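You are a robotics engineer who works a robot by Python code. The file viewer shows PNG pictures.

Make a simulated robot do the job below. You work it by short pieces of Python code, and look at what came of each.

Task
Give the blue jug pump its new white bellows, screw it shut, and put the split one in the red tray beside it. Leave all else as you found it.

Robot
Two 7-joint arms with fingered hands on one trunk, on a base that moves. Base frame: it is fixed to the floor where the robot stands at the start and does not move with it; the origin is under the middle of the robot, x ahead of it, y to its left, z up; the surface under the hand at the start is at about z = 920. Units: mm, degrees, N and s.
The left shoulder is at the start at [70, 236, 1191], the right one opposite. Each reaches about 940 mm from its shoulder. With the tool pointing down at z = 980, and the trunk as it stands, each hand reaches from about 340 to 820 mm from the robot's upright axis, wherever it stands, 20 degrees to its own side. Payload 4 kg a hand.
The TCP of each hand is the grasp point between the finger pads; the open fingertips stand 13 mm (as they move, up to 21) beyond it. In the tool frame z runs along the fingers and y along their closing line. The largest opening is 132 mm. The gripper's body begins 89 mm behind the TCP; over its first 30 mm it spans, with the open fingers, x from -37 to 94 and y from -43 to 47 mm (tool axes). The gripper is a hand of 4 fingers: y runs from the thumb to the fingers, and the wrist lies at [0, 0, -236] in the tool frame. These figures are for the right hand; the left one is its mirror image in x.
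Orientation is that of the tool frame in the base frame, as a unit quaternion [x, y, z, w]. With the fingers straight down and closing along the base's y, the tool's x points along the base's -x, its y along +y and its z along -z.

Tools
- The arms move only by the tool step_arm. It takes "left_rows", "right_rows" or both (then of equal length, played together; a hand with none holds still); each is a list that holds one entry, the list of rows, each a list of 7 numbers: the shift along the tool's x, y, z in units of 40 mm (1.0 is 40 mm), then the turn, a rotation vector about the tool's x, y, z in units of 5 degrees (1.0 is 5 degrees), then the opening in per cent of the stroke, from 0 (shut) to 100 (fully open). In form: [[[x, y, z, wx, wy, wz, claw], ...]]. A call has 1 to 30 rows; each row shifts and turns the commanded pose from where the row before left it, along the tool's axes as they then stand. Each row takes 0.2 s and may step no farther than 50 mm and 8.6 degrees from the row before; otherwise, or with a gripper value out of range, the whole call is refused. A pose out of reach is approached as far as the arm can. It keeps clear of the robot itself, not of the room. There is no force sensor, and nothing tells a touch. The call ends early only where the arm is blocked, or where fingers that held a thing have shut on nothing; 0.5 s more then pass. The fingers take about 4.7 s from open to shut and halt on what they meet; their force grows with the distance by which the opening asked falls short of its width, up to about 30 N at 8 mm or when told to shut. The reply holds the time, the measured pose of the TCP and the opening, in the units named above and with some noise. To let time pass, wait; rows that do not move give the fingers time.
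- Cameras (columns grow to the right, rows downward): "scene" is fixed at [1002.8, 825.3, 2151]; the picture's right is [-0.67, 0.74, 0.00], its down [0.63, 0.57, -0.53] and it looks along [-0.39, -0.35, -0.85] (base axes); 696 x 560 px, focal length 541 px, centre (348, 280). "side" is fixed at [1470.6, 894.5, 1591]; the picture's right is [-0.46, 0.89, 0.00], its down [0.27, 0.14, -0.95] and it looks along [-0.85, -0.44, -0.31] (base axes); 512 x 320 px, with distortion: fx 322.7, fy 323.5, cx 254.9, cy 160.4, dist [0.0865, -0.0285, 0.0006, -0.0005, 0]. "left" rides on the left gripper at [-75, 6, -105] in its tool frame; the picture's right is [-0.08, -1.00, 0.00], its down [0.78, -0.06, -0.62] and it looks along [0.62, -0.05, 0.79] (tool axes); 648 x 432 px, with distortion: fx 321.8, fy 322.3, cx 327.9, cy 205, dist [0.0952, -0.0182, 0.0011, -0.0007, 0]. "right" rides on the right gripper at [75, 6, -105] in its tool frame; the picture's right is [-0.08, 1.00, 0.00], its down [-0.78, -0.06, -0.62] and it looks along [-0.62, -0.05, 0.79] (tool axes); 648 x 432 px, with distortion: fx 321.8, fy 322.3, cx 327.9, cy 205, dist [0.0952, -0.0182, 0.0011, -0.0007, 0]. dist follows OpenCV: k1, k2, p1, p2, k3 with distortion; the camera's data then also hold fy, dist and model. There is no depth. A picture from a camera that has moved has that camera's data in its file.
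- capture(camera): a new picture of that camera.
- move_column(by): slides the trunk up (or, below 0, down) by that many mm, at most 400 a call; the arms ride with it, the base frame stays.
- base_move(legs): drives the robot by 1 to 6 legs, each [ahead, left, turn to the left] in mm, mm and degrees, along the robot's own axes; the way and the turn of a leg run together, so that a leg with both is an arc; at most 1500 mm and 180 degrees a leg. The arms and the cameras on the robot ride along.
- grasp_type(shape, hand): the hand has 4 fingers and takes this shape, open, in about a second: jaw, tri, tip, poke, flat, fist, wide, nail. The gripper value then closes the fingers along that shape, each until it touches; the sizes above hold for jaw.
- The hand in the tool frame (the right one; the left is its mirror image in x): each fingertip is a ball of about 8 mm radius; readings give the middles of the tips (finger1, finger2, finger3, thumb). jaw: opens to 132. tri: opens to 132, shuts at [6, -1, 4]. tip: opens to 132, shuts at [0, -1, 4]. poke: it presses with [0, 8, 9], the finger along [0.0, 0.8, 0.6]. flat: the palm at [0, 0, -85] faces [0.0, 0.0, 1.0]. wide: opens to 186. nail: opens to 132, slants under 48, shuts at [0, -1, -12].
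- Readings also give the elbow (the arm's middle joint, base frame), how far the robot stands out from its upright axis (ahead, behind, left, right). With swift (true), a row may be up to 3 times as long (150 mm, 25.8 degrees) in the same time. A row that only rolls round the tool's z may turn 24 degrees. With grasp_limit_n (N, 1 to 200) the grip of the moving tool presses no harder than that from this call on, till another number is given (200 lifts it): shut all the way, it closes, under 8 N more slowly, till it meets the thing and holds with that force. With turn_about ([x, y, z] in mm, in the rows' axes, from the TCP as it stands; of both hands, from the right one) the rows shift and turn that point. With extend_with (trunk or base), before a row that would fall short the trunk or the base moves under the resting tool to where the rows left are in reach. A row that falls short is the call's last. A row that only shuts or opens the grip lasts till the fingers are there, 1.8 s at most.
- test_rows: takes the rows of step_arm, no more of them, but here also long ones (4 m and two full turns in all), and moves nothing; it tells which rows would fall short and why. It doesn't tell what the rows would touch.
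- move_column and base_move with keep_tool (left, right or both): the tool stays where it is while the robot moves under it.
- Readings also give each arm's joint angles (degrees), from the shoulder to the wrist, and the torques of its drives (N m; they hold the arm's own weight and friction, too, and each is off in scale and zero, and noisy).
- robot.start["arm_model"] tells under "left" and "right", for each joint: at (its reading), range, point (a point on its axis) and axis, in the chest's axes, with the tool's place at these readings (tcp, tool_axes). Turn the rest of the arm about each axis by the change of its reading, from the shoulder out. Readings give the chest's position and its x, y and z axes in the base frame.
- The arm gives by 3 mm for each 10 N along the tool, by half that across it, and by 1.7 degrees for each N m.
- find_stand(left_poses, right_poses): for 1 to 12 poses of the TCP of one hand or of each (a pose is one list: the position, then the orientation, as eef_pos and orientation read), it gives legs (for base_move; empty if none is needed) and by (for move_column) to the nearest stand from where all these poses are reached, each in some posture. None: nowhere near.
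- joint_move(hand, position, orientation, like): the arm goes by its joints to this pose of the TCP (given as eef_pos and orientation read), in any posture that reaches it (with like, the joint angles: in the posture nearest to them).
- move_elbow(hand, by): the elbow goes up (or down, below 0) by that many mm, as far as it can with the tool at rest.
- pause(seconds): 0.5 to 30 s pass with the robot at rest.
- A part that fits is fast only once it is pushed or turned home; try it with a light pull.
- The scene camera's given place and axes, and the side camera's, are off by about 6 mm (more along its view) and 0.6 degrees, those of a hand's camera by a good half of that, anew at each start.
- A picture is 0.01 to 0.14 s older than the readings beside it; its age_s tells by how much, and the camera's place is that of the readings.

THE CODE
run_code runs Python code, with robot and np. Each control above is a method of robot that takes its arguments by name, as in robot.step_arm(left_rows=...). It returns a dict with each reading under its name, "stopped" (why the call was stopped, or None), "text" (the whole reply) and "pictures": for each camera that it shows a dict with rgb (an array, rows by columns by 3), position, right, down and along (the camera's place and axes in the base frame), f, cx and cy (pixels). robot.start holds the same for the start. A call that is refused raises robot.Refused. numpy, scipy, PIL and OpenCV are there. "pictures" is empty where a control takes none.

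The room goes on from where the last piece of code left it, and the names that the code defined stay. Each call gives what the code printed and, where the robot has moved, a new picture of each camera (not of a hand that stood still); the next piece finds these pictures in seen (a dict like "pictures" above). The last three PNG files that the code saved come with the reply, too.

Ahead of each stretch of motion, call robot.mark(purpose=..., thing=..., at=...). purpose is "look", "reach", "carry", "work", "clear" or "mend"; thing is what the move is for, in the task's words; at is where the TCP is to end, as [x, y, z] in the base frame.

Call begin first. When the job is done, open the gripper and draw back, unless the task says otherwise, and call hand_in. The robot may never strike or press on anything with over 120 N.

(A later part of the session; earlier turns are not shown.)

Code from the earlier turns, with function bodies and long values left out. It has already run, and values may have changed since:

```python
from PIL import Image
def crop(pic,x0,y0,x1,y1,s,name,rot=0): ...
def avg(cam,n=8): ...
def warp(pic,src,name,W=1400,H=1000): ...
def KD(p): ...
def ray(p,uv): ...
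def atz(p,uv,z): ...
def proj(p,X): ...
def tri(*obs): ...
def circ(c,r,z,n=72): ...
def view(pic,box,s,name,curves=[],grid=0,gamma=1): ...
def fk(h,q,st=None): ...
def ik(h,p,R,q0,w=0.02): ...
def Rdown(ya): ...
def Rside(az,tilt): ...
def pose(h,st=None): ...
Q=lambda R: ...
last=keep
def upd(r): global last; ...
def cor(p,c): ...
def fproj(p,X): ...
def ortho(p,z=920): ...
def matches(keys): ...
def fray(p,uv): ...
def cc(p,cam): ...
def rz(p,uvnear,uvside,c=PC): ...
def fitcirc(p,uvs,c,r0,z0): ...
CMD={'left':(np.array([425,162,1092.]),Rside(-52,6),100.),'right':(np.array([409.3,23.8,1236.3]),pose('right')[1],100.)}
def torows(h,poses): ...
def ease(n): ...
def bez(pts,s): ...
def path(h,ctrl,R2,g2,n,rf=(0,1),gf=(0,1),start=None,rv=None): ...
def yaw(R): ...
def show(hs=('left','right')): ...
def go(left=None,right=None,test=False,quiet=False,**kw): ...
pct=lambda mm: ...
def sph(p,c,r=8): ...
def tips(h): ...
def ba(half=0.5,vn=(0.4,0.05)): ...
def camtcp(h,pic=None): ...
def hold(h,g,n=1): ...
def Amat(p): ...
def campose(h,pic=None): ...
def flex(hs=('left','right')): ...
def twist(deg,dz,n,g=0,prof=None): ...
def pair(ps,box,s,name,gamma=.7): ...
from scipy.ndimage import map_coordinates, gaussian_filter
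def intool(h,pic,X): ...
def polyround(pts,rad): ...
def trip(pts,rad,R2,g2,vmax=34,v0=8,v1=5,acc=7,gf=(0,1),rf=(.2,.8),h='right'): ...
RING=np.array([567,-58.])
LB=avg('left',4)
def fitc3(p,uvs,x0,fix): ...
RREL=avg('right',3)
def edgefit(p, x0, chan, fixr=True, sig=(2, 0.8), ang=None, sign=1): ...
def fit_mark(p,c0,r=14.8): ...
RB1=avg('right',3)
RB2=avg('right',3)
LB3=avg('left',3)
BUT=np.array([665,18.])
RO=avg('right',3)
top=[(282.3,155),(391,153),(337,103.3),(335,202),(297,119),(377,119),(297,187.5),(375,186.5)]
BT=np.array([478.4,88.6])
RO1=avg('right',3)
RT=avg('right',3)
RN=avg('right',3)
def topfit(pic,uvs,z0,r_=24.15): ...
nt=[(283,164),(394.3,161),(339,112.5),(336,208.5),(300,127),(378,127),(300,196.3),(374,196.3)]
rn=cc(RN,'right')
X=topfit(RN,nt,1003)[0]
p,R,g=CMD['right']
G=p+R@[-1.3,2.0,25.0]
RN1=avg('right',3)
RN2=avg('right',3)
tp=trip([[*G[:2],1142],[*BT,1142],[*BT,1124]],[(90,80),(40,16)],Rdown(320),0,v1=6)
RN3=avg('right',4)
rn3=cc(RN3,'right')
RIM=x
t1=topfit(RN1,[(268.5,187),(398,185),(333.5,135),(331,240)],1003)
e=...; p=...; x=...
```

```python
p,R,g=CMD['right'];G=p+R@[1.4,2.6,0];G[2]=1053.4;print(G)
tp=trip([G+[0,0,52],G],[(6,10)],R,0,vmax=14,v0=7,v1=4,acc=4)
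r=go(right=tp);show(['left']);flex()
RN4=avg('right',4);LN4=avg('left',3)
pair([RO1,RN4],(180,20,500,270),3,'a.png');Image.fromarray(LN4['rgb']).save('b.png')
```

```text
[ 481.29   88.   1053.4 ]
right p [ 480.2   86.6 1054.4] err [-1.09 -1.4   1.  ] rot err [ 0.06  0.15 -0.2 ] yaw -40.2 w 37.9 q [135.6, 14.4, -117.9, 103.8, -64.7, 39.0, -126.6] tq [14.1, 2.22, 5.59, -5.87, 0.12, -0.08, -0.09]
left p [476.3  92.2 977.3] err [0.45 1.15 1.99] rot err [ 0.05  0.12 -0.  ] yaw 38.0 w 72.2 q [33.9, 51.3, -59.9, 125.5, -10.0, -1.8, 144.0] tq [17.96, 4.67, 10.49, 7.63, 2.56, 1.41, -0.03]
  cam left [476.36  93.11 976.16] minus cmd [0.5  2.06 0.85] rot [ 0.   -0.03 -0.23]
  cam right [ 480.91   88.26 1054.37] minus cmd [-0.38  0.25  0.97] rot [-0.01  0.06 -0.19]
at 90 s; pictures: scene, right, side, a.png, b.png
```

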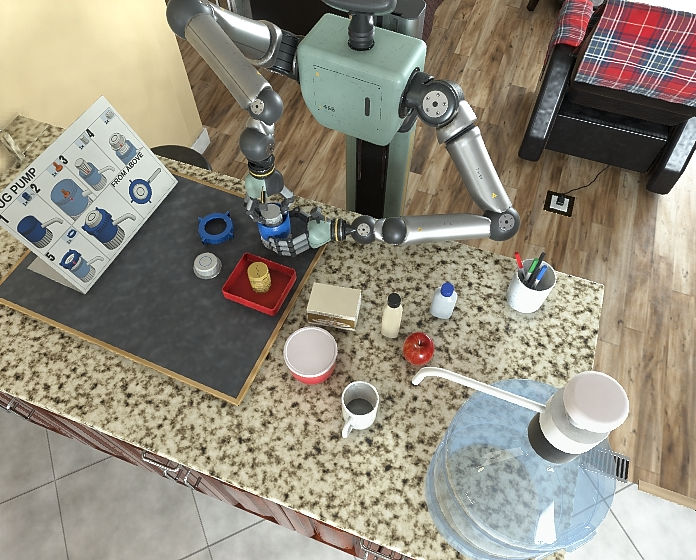

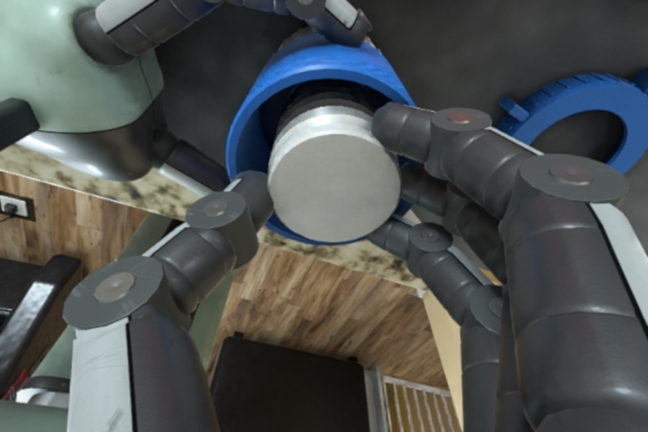

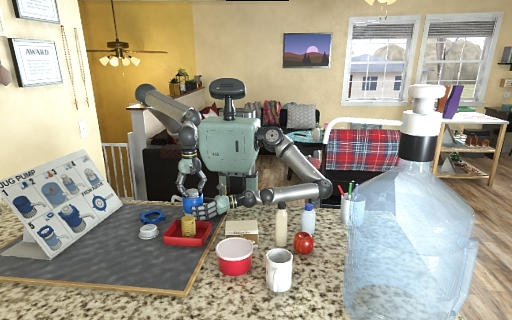

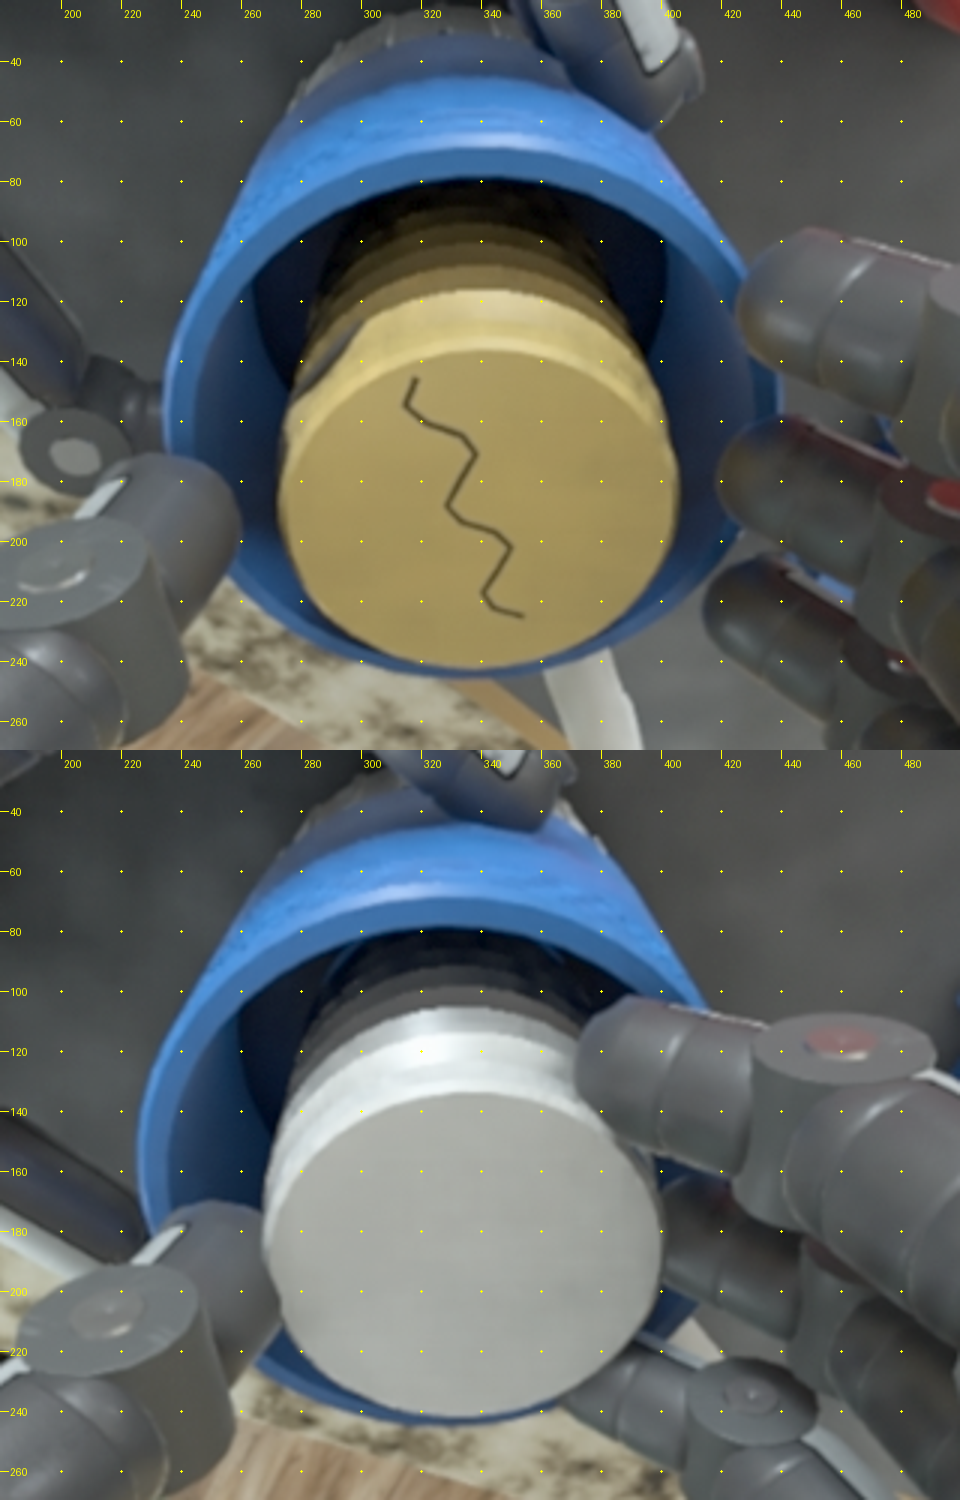

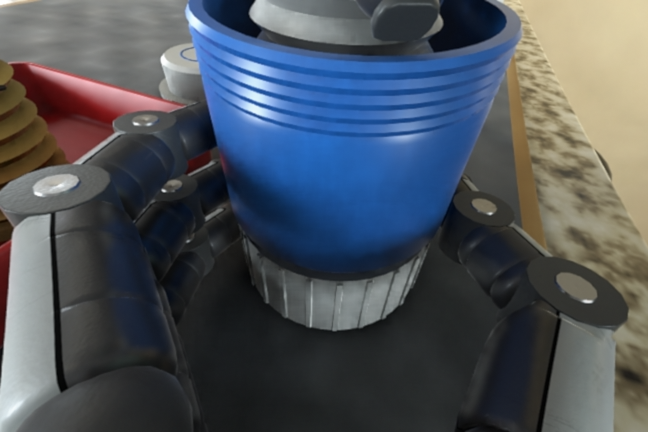

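```python
robot.mark(purpose='work',thing="new white bellows (press home)",at=[*G[:2],1051.5])
r=go(right=twist(0,-2,1));show(['left']);flex()
RN5=avg('right',3);LN5=avg('left',3)
robot.mark(purpose='clear',thing="new white bellows",at=[*G[:2],1054])
p,R,g=CMD['right']
r=go(right=[(p+[0,0,1],R,pct(64)),(p+[0,0,2],R,pct(64)),(p+[0,0,2],R,pct(64))])
print(last['right_width'])
RN6=avg('right',4);LN6=avg('left',3)
pair([RN5,RN6],(180,20,500,270),3,'a.png');pair([LB3,LN4,LN5,LN6],(170,0,540,90),3.5,'b.png')
```

```text
right p [ 480.6   87.9 1051.2] err [-0.69 -0.1  -0.2 ] rot err [ 0.06  0.15 -0.2 ] yaw -40.2 w 37.9 q [135.3, 14.2, -118.0, 103.7, -64.6, 38.8, -126.5] tq [13.73, 1.77, 5.36, -5.45, 0.19, -0.2, -0.04]
left p [474.5  93.5 975.4] err [-1.35  2.45  0.09] rot err [ 0.05  0.12 -0.15] yaw 37.9 w 72.2 q [33.9, 51.3, -59.9, 125.4, -10.1, -1.8, 144.1] tq [18.6, 4.05, 10.76, 8.51, 2.85, 1.8, -0.03]
  cam left [476.46  93.27 975.53] minus cmd [0.61 2.22 0.23] rot [ 0.04  0.05 -0.23]
  cam right [ 481.07   89.14 1053.75] minus cmd [-0.22  1.14  2.35] rot [-0.07  0.2  -0.18]
right p [ 480.7   88.5 1054.6] err [-0.59  0.5   1.2 ] rot err [ 0.06  0.15 -0.2 ] yaw -40.2 w 65.1 q [135.5, 14.3, -117.8, 103.7, -64.7, 39.0, -126.5] tq [14.24, 2.65, 5.68, -4.96, -0.09, 0.05, -0.05]
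65.1
at 93 s; pictures: scene, right, side, a.png, b.png
```

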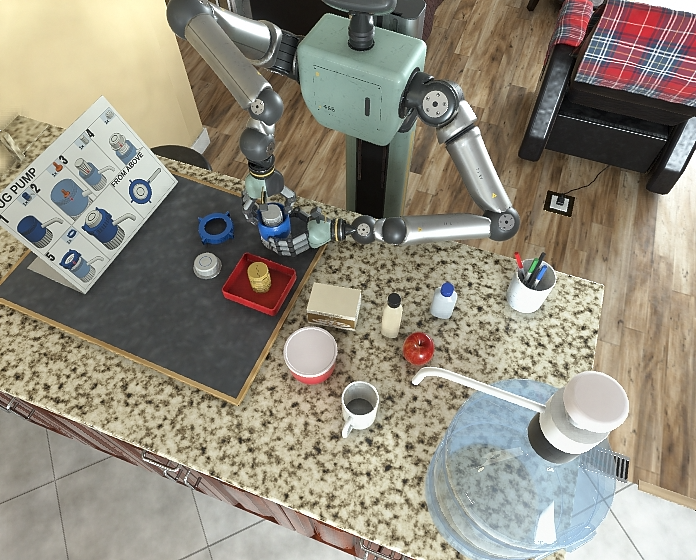

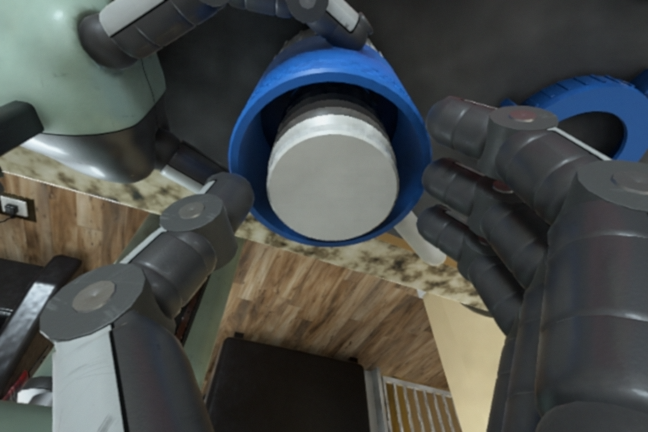

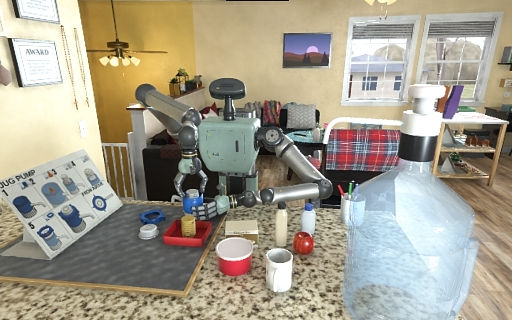

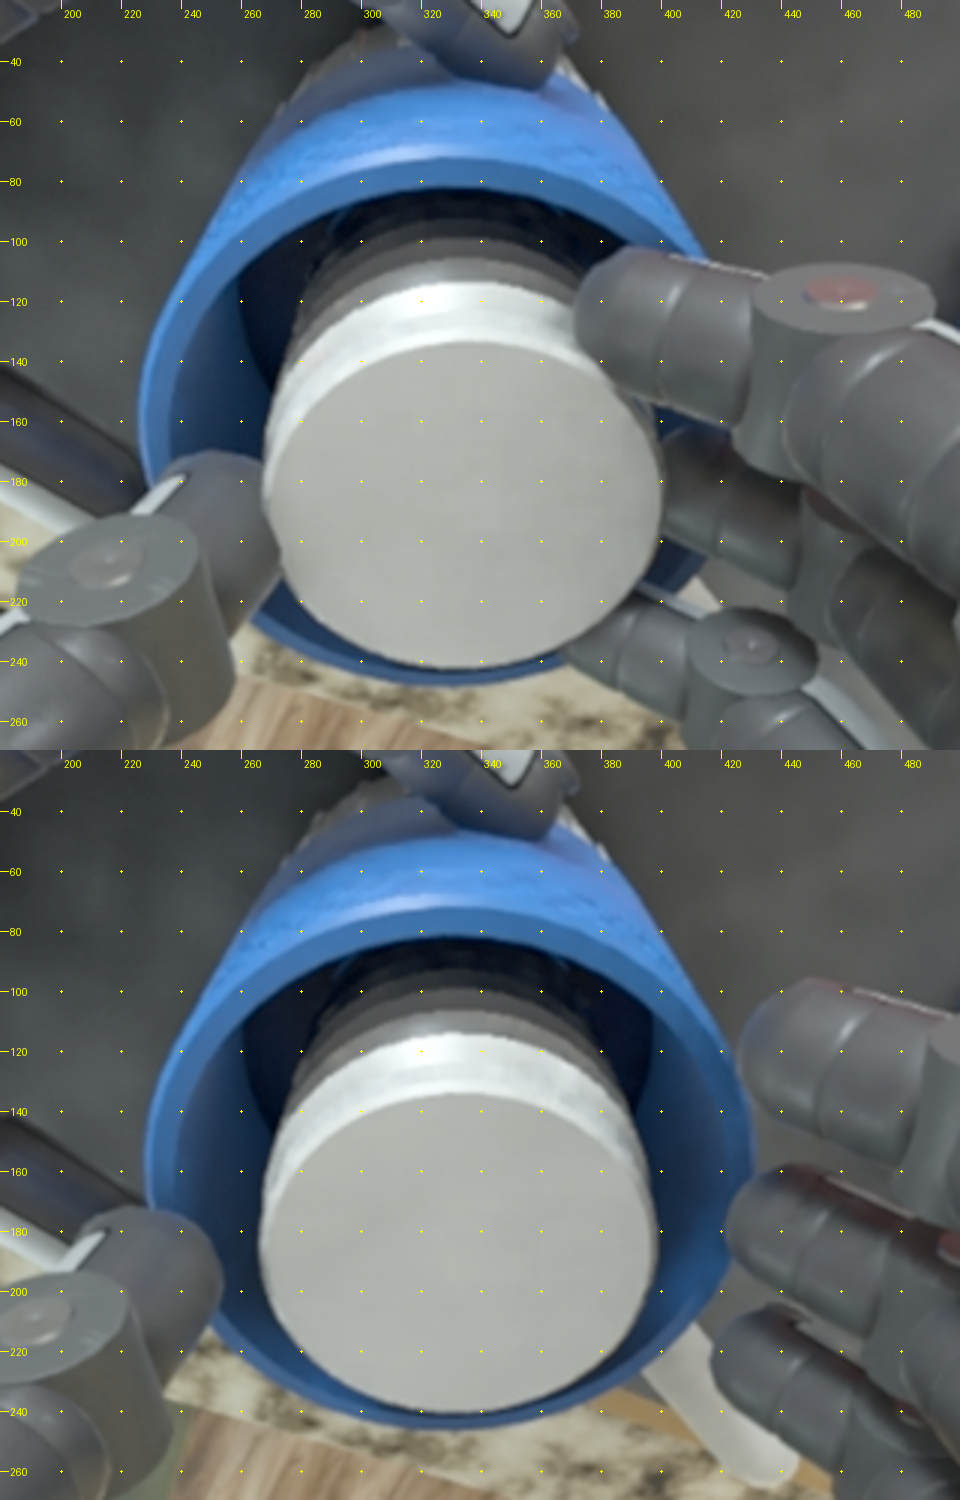

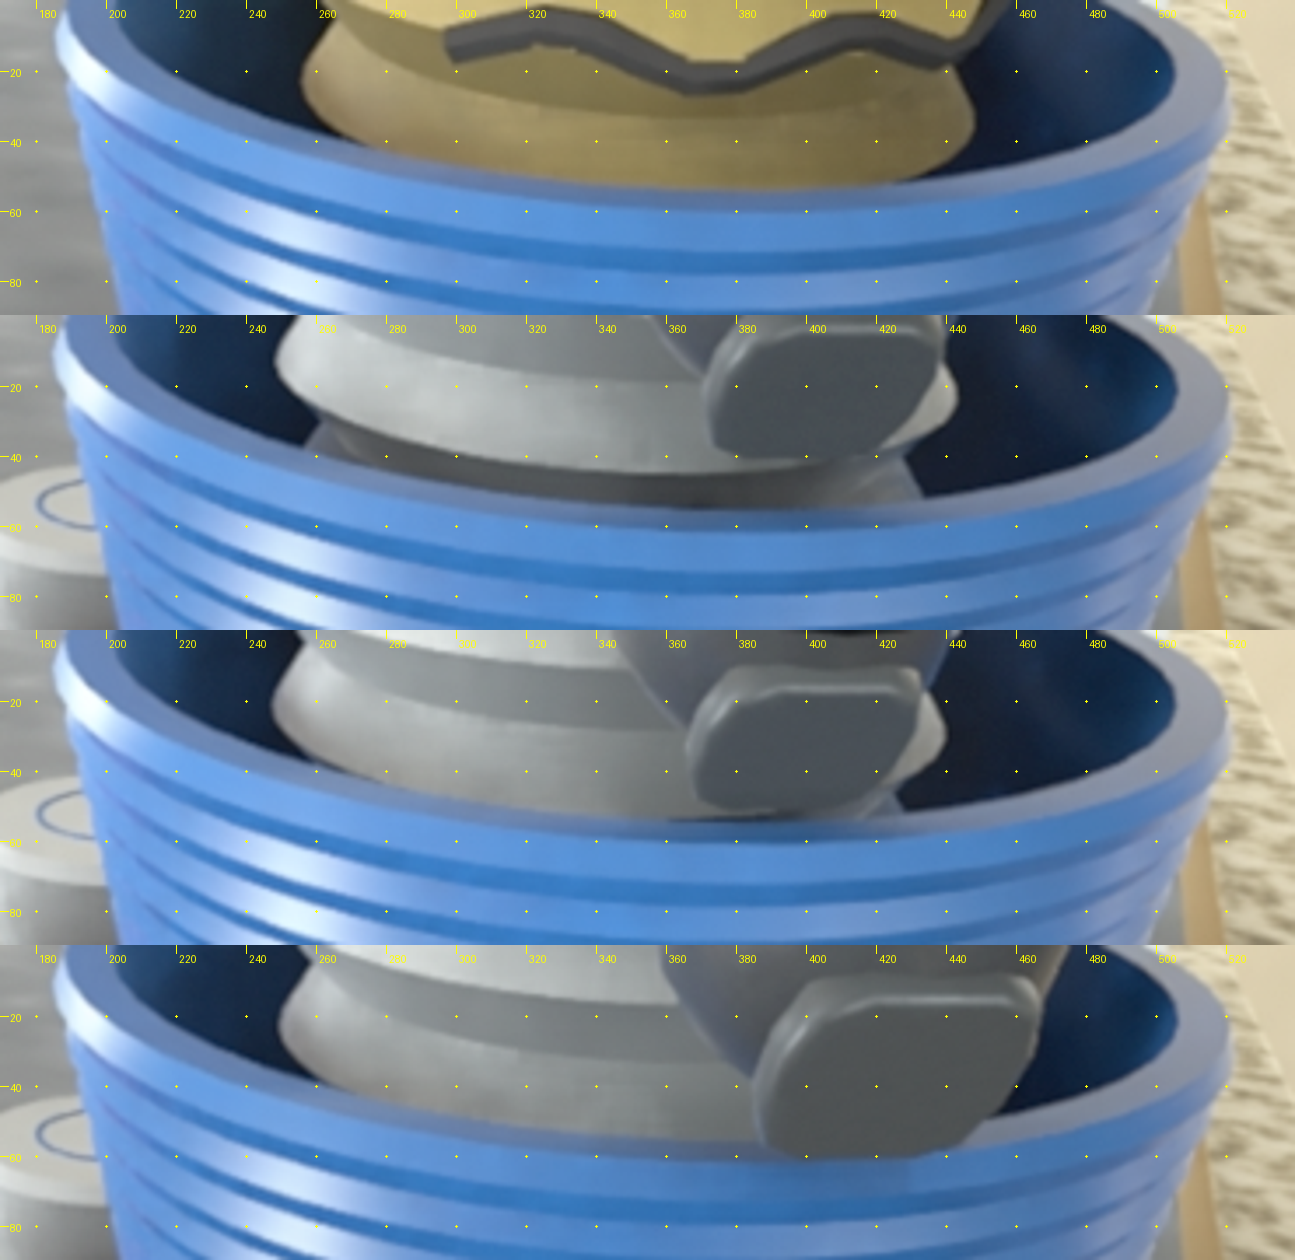

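```python
rn6=cc(RN6,'right')
x,e=fitc3(rn6,[(228,157),(431.5,155),(331,72),(329,246)],[*BT,1039,41.2],[3]);ri=intool('right',RN6,x[:3]);print('rim',x,e,ri,CMD['right'][0]+CMD['right'][1]@ri)
t=topfit(RN6,[(268,188),(398,186),(334,133.7),(332,240.3)],1054);print(t,CMD['right'][0]+CMD['right'][1]@t[1]);BEL_OFF=CMD['right'][1]@(t[1]-ri);print(BEL_OFF)
robot.mark(purpose='reach',thing="jug pump's white button",at=[*BUT,955.3])
p=CMD['right'][0]
tp=trip([[*p[:2],1098],[*BUT,1098],[*BUT,955.3]],[(22,40),(90,80)],Rdown(320),pct(80),gf=(.1,.6))
r=go(right=tp)
RU1=avg('right',3);X=fit_mark(cc(RU1,'right'),atz(cc(RU1,'right'),(337,199),959));ti=intool('right',RU1,X);print('button in tool',ti)
assert np.abs(ti[:2]).max()<4
r=go(right=hold('right',0),grasp_limit_n=15);print(last['right_fingertips'])
RU2=avg('right',3)
assert 42<last['right_width']<56
robot.mark(purpose='carry',thing="jug pump's white button (onto the bellows)",at=[*BT,1055.5])
AX=np.array([479.3,89.0])
tp=trip([[*BUT,1110],[*AX,1110],[*AX,1090]],[(80,80),(40,18)],Rdown(320),0,v1=6)
r=go(right=tp);flex(['right'])
RU3=avg('right',4)
pair([RU1,RU2],(130,40,560,320),2,'a.png')
view(RU3,(220,10,450,270),4.5,'b.png',grid=10,gamma=.7)
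```

```text
rim [ 477.2    91.08 1038.88   41.2 ] 0.12126633615774551 [-0.4  -2.78 15.63] [ 478.91   89.48 1037.77]
(array([ 479.53,   92.02, 1054.55]), array([ 1.81, -1.63, -0.05]), np.float64(0.08)) [ 481.2    90.44 1053.45]
[ 2.3   0.96 15.68]
right p [663.5  17.6 955.2] err [-1.5 -0.4 -0.1] rot err [ 0.06  0.15 -0.2 ] yaw -40.2 w 78.5 q [121.2, 12.6, -137.9, 75.0, -57.9, 39.2, -153.1] tq [19.16, 0.65, 4.93, -5.16, 0.1, -0.11, -0.02]
button in tool [ 1.74  0.15 -5.67]
right p [663.5  17.8 955.5] err [-1.5 -0.2  0.2] rot err [ 0.06  0.15 -0.2 ] yaw -40.2 w 48.8 q [121.2, 12.6, -137.9, 75.0, -57.9, 39.2, -153.1] tq [18.67, 0.45, 4.7, -5.37, 0.0, -0.04, -0.04]
[[23.6, 25.3, 4.7], [0.1, 36.0, 4.8], [-22.9, 26.0, 5.5], [-0.4, -36.7, 2.7]]
right p [ 478.4   89.6 1089.6] err [-0.9  0.6 -0.4] rot err [ 0.06  0.15 -0.2 ] yaw -40.2 w 48.1 q [138.8, 13.7, -116.9, 101.0, -67.4, 43.6, -129.0] tq [13.44, 2.25, 5.56, -5.96, 0.08, -0.02, -0.05]
  cam right [ 480.18   90.62 1091.05] minus cmd [0.88 1.62 1.05] rot [-0.05  0.11 -0.22]
at 102 s; pictures: scene, right, side, a.png, b.png
```

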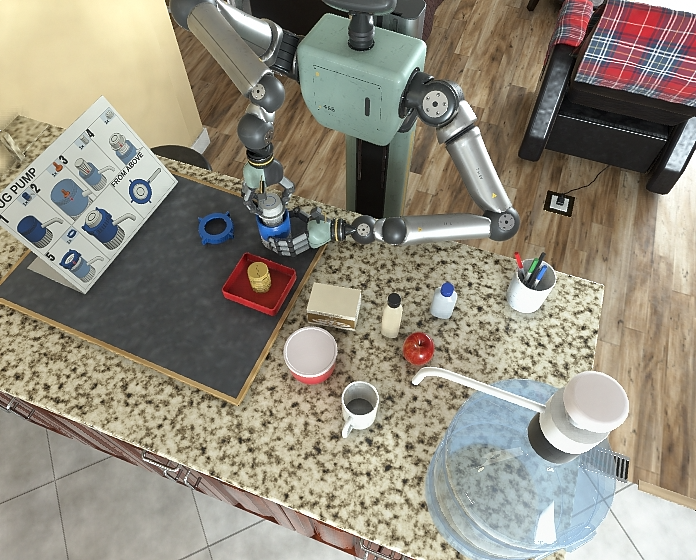

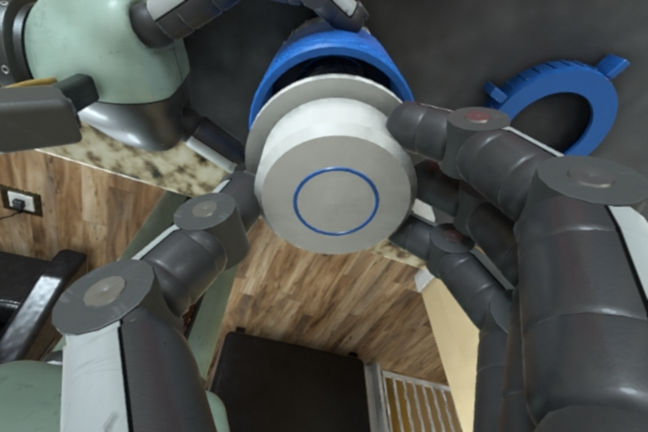

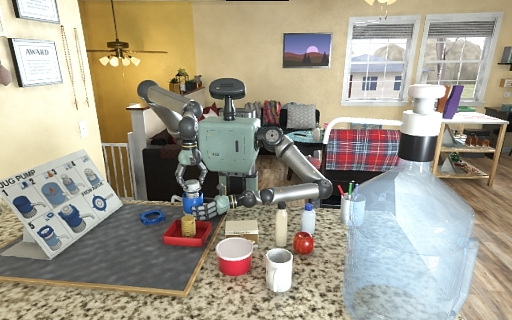

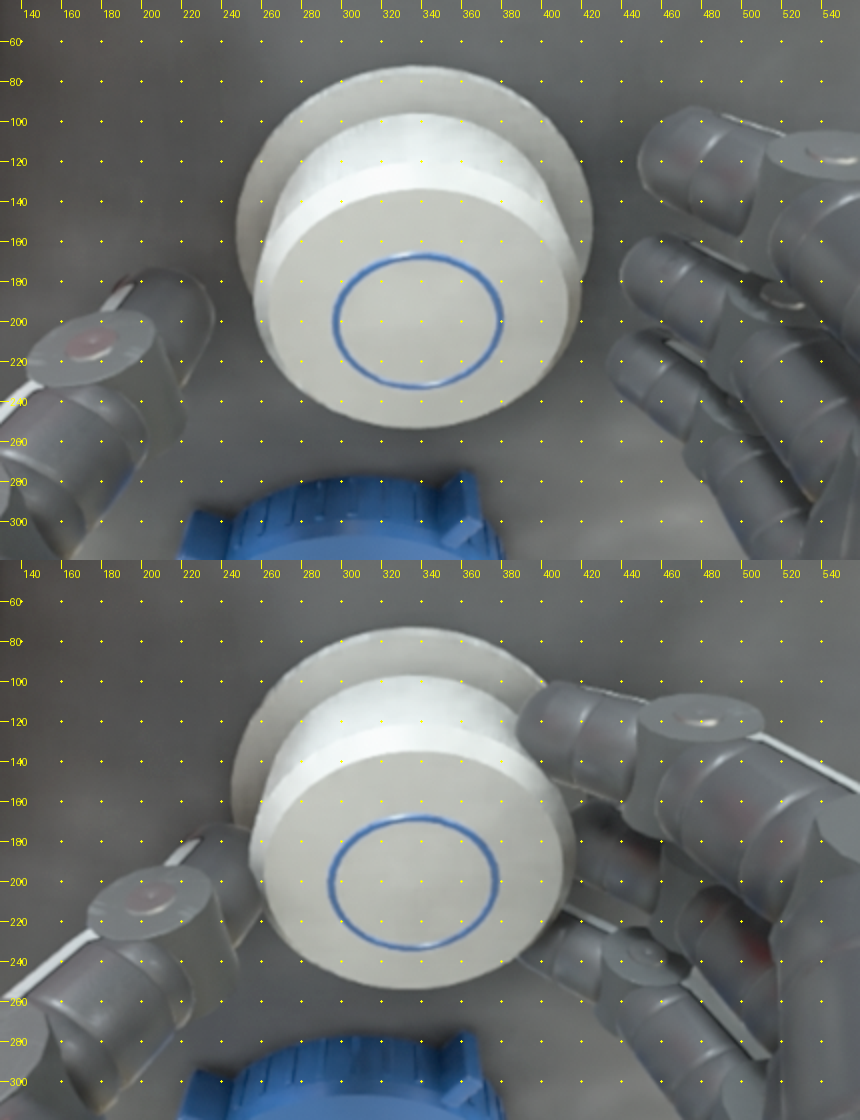

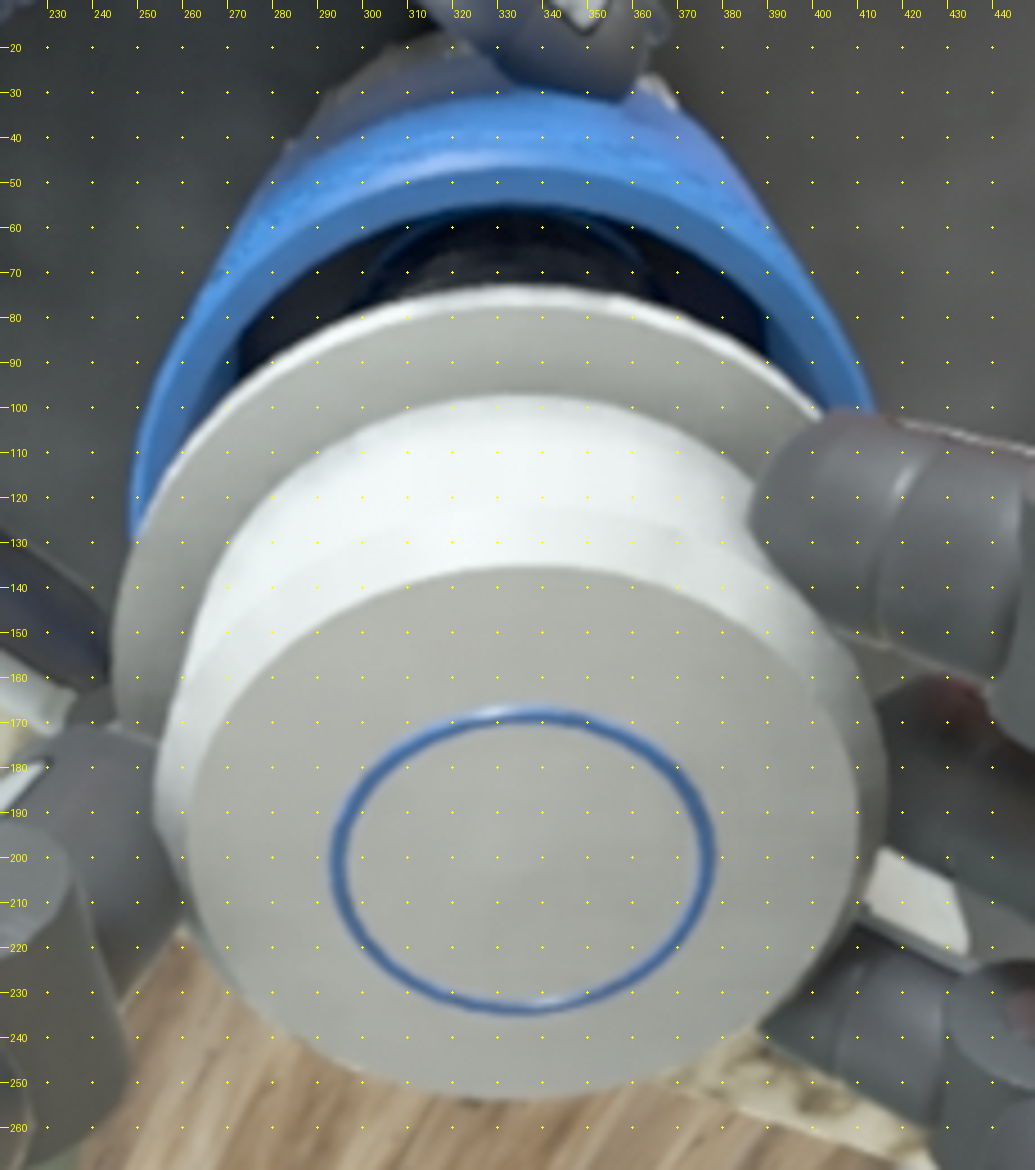

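```python
ru3=cc(RU3,'right');tc=campose('right',RU3)[0]
for fix in ([3],[2,3]):
    x,e=fitc3(ru3,[(248.3,122),(335,46.3),(253,97),(413.7,100),(285,58.5),(385,59.5)],[*BT,tc[2]-52,41.2],fix);ri=intool('right',RU3,x[:3]);print('rim',x,e,ri)
X=fit_mark(ru3,atz(ru3,(335.5,201),tc[2]+4.5),14.95);print('button',intool('right',RU3,X))
X=fit_mark(cc(RB2,'right'),atz(cc(RB2,'right'),(338,199),1060),14.95);print('button before',intool('right',RB2,X))
x,e=fitc3(cc(RB2,'right'),[(232.7,152),(435,150),(336,65)],[*BT,1039,41.2],[3]);print('rim before',intool('right',RB2,x[:3]))
x,e=fitc3(cc(RO1,'right'),[(234,157),(440.5,155),(338,68.5),(336,245.5)],[*BT,1039,41.2],[3]);print('rim RO1',intool('right',RO1,x[:3]))
```

```text
rim [ 479.63   91.37 1042.25   41.2 ] 0.543432789937647 [ 0.31 -0.85 48.8 ]
rim [ 479.24   91.15 1039.05   41.2 ] 0.8090730807319773 [-0.11 -1.01 52.  ]
button [ 0.7  -0.91 -4.6 ]
button before [ 1.05  0.18 -3.97]
rim before [ 1.03 -1.03 17.52]
rim RO1 [ 0.76  0.21 14.53]
at 102 s; pictures: none, as the robot has not moved
```

```python
p,R,g=CMD['right']
r=go(right=path('right',[[*p[:2],1054.2]],R,0,6));show(['left']);flex()
RU4=avg('right',3);LU4=avg('left',3)
pair([RB2,RU4],(180,20,500,270),3,'a.png');pair([LB,LU4],(170,0,540,90),3.5,'b.png')
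```

```text
right p [ 480.    89.3 1055.8] err [0.7 0.3 1.6] rot err [ 0.06  0.15 -0.2 ] yaw -40.2 w 48.1 q [135.1, 14.3, -117.2, 103.6, -65.3, 38.8, -126.6] tq [14.06, 2.66, 5.41, -5.11, -0.02, 0.05, -0.07]
left p [474.7  93.  975.9] err [-1.15  1.95  0.59] rot err [ 0.05  0.12 -0.15] yaw 37.9 w 72.2 q [33.9, 51.3, -59.9, 125.4, -10.1, -1.8, 144.0] tq [18.54, 4.18, 10.91, 7.9, 3.21, 1.67, -0.01]
  cam left [476.28  93.09 975.53] minus cmd [0.43 2.04 0.22] rot [ 0.06  0.01 -0.24]
  cam right [ 480.19   90.53 1055.19] minus cmd [0.89 1.53 0.99] rot [-0.02  0.07 -0.29]
at 103 s; pictures: scene, right, side, a.png, b.png
```

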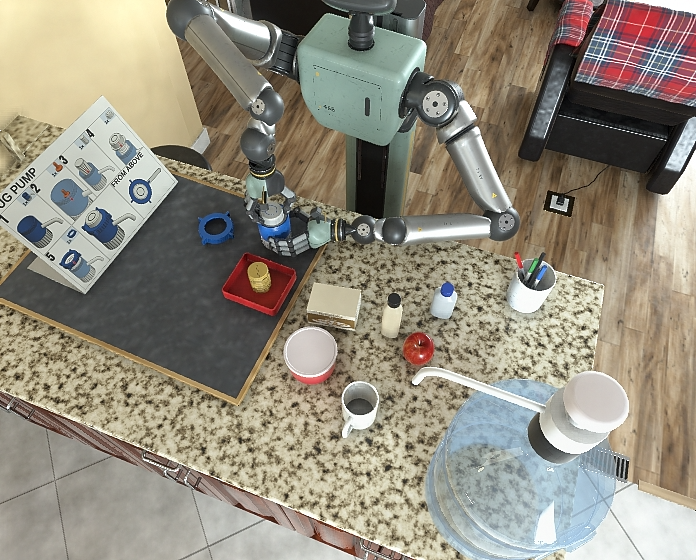

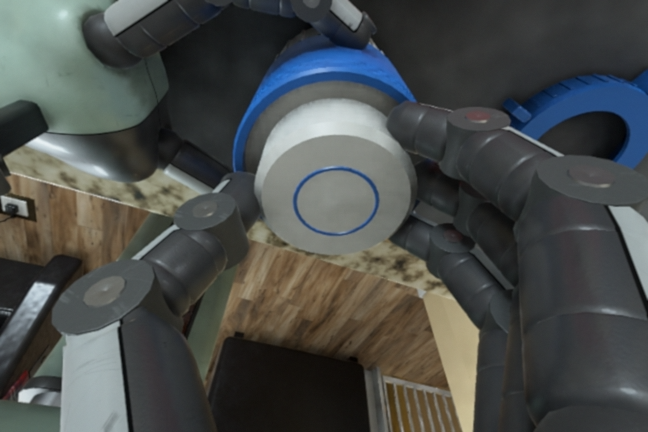

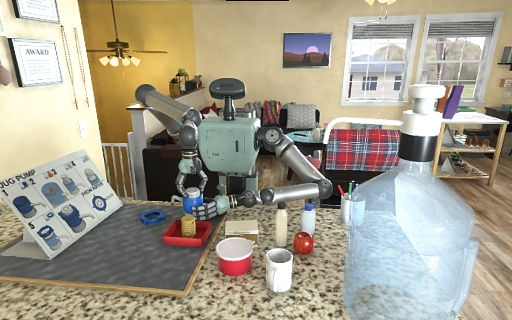

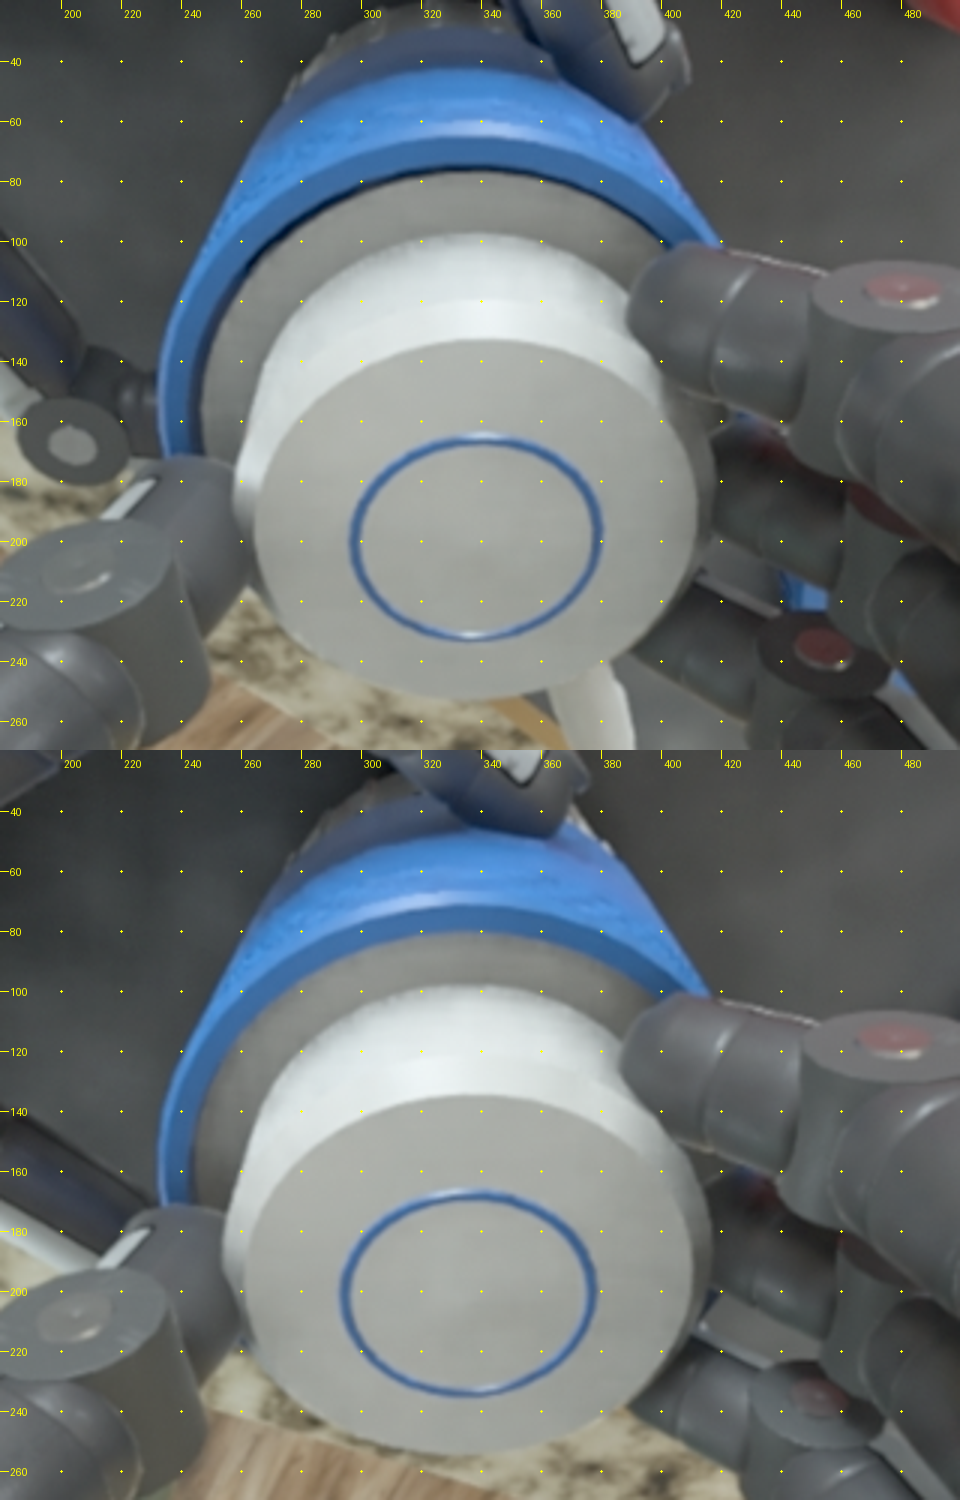

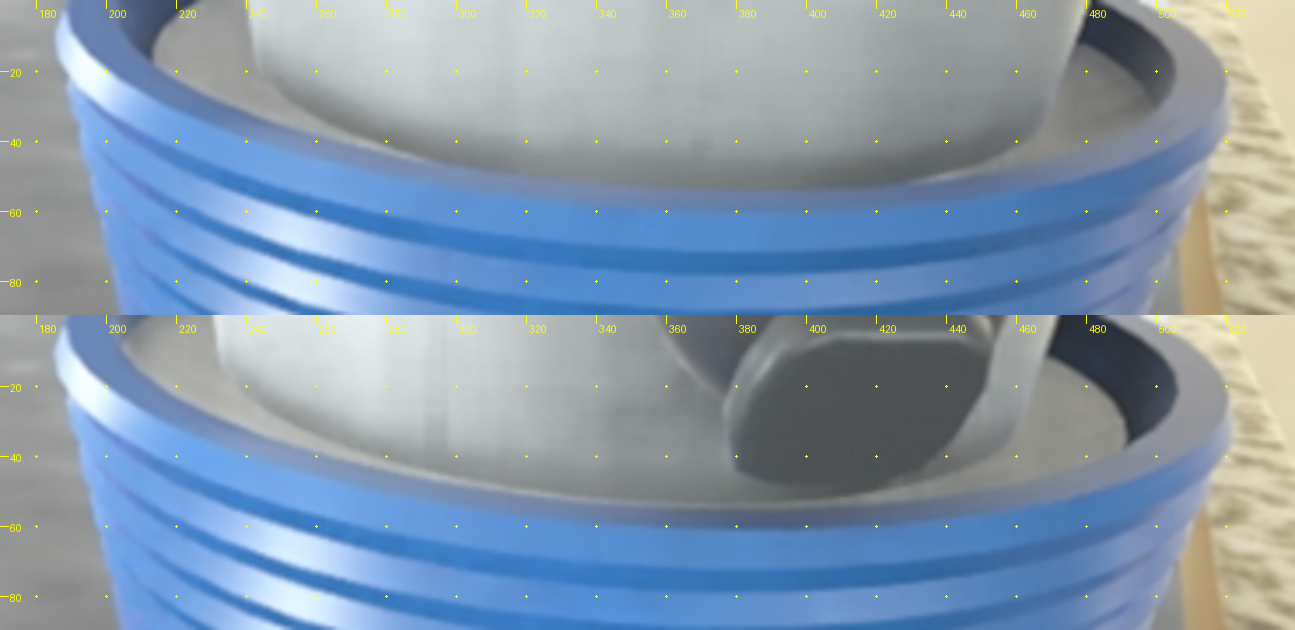

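```python
p,R,g=CMD['right'];p2=p+[-0.9,-0.8,-0.4]
robot.mark(purpose='clear',thing="jug pump's white button",at=p2.round(1).tolist())
r=go(right=[(p2,R,0),(p2,R,pct(78))])
RU5=avg('right',3);LU5=avg('left',3)
robot.mark(purpose='reach',thing="jug pump's screw ring",at=[*RING,947.5])
tp=trip([[*p2[:2],1102],[*RING,1102],[*RING,947.7]],[(22,40),(60,70)],Rdown(325),pct(108),gf=(.05,.6))
r=go(right=tp)
RR1=avg('right',3);LU6=avg('left',3)
pair([RREL,RR1],(130,20,560,320),2.2,'a.png');pair([LB,LU6],(170,0,540,90),3.5,'b.png');pair([RB1,RU5],(180,20,500,270),2.5,'c.png')
```

```text
right p [ 478.1   90.1 1053.7] err [-0.3  1.9 -0.1] rot err [ 0.06  0.15 -0.2 ] yaw -40.2 w 79.5 q [135.0, 14.4, -117.1, 103.8, -65.3, 38.7, -126.4] tq [14.03, 2.87, 5.66, -5.23, -0.01, -0.03, -0.07]
right p [565.8 -57.7 947.4] err [-1.2  0.3 -0.3] rot err [-0.1  -0.05  0.18] yaw -34.8 w 107.0 q [125.9, 33.1, -129.2, 106.0, -65.0, 23.3, -151.5] tq [15.59, -2.44, 6.37, -3.1, 0.08, -0.01, -0.03]
at 109 s; pictures: scene, right, side, a.png, b.png, c.png
```

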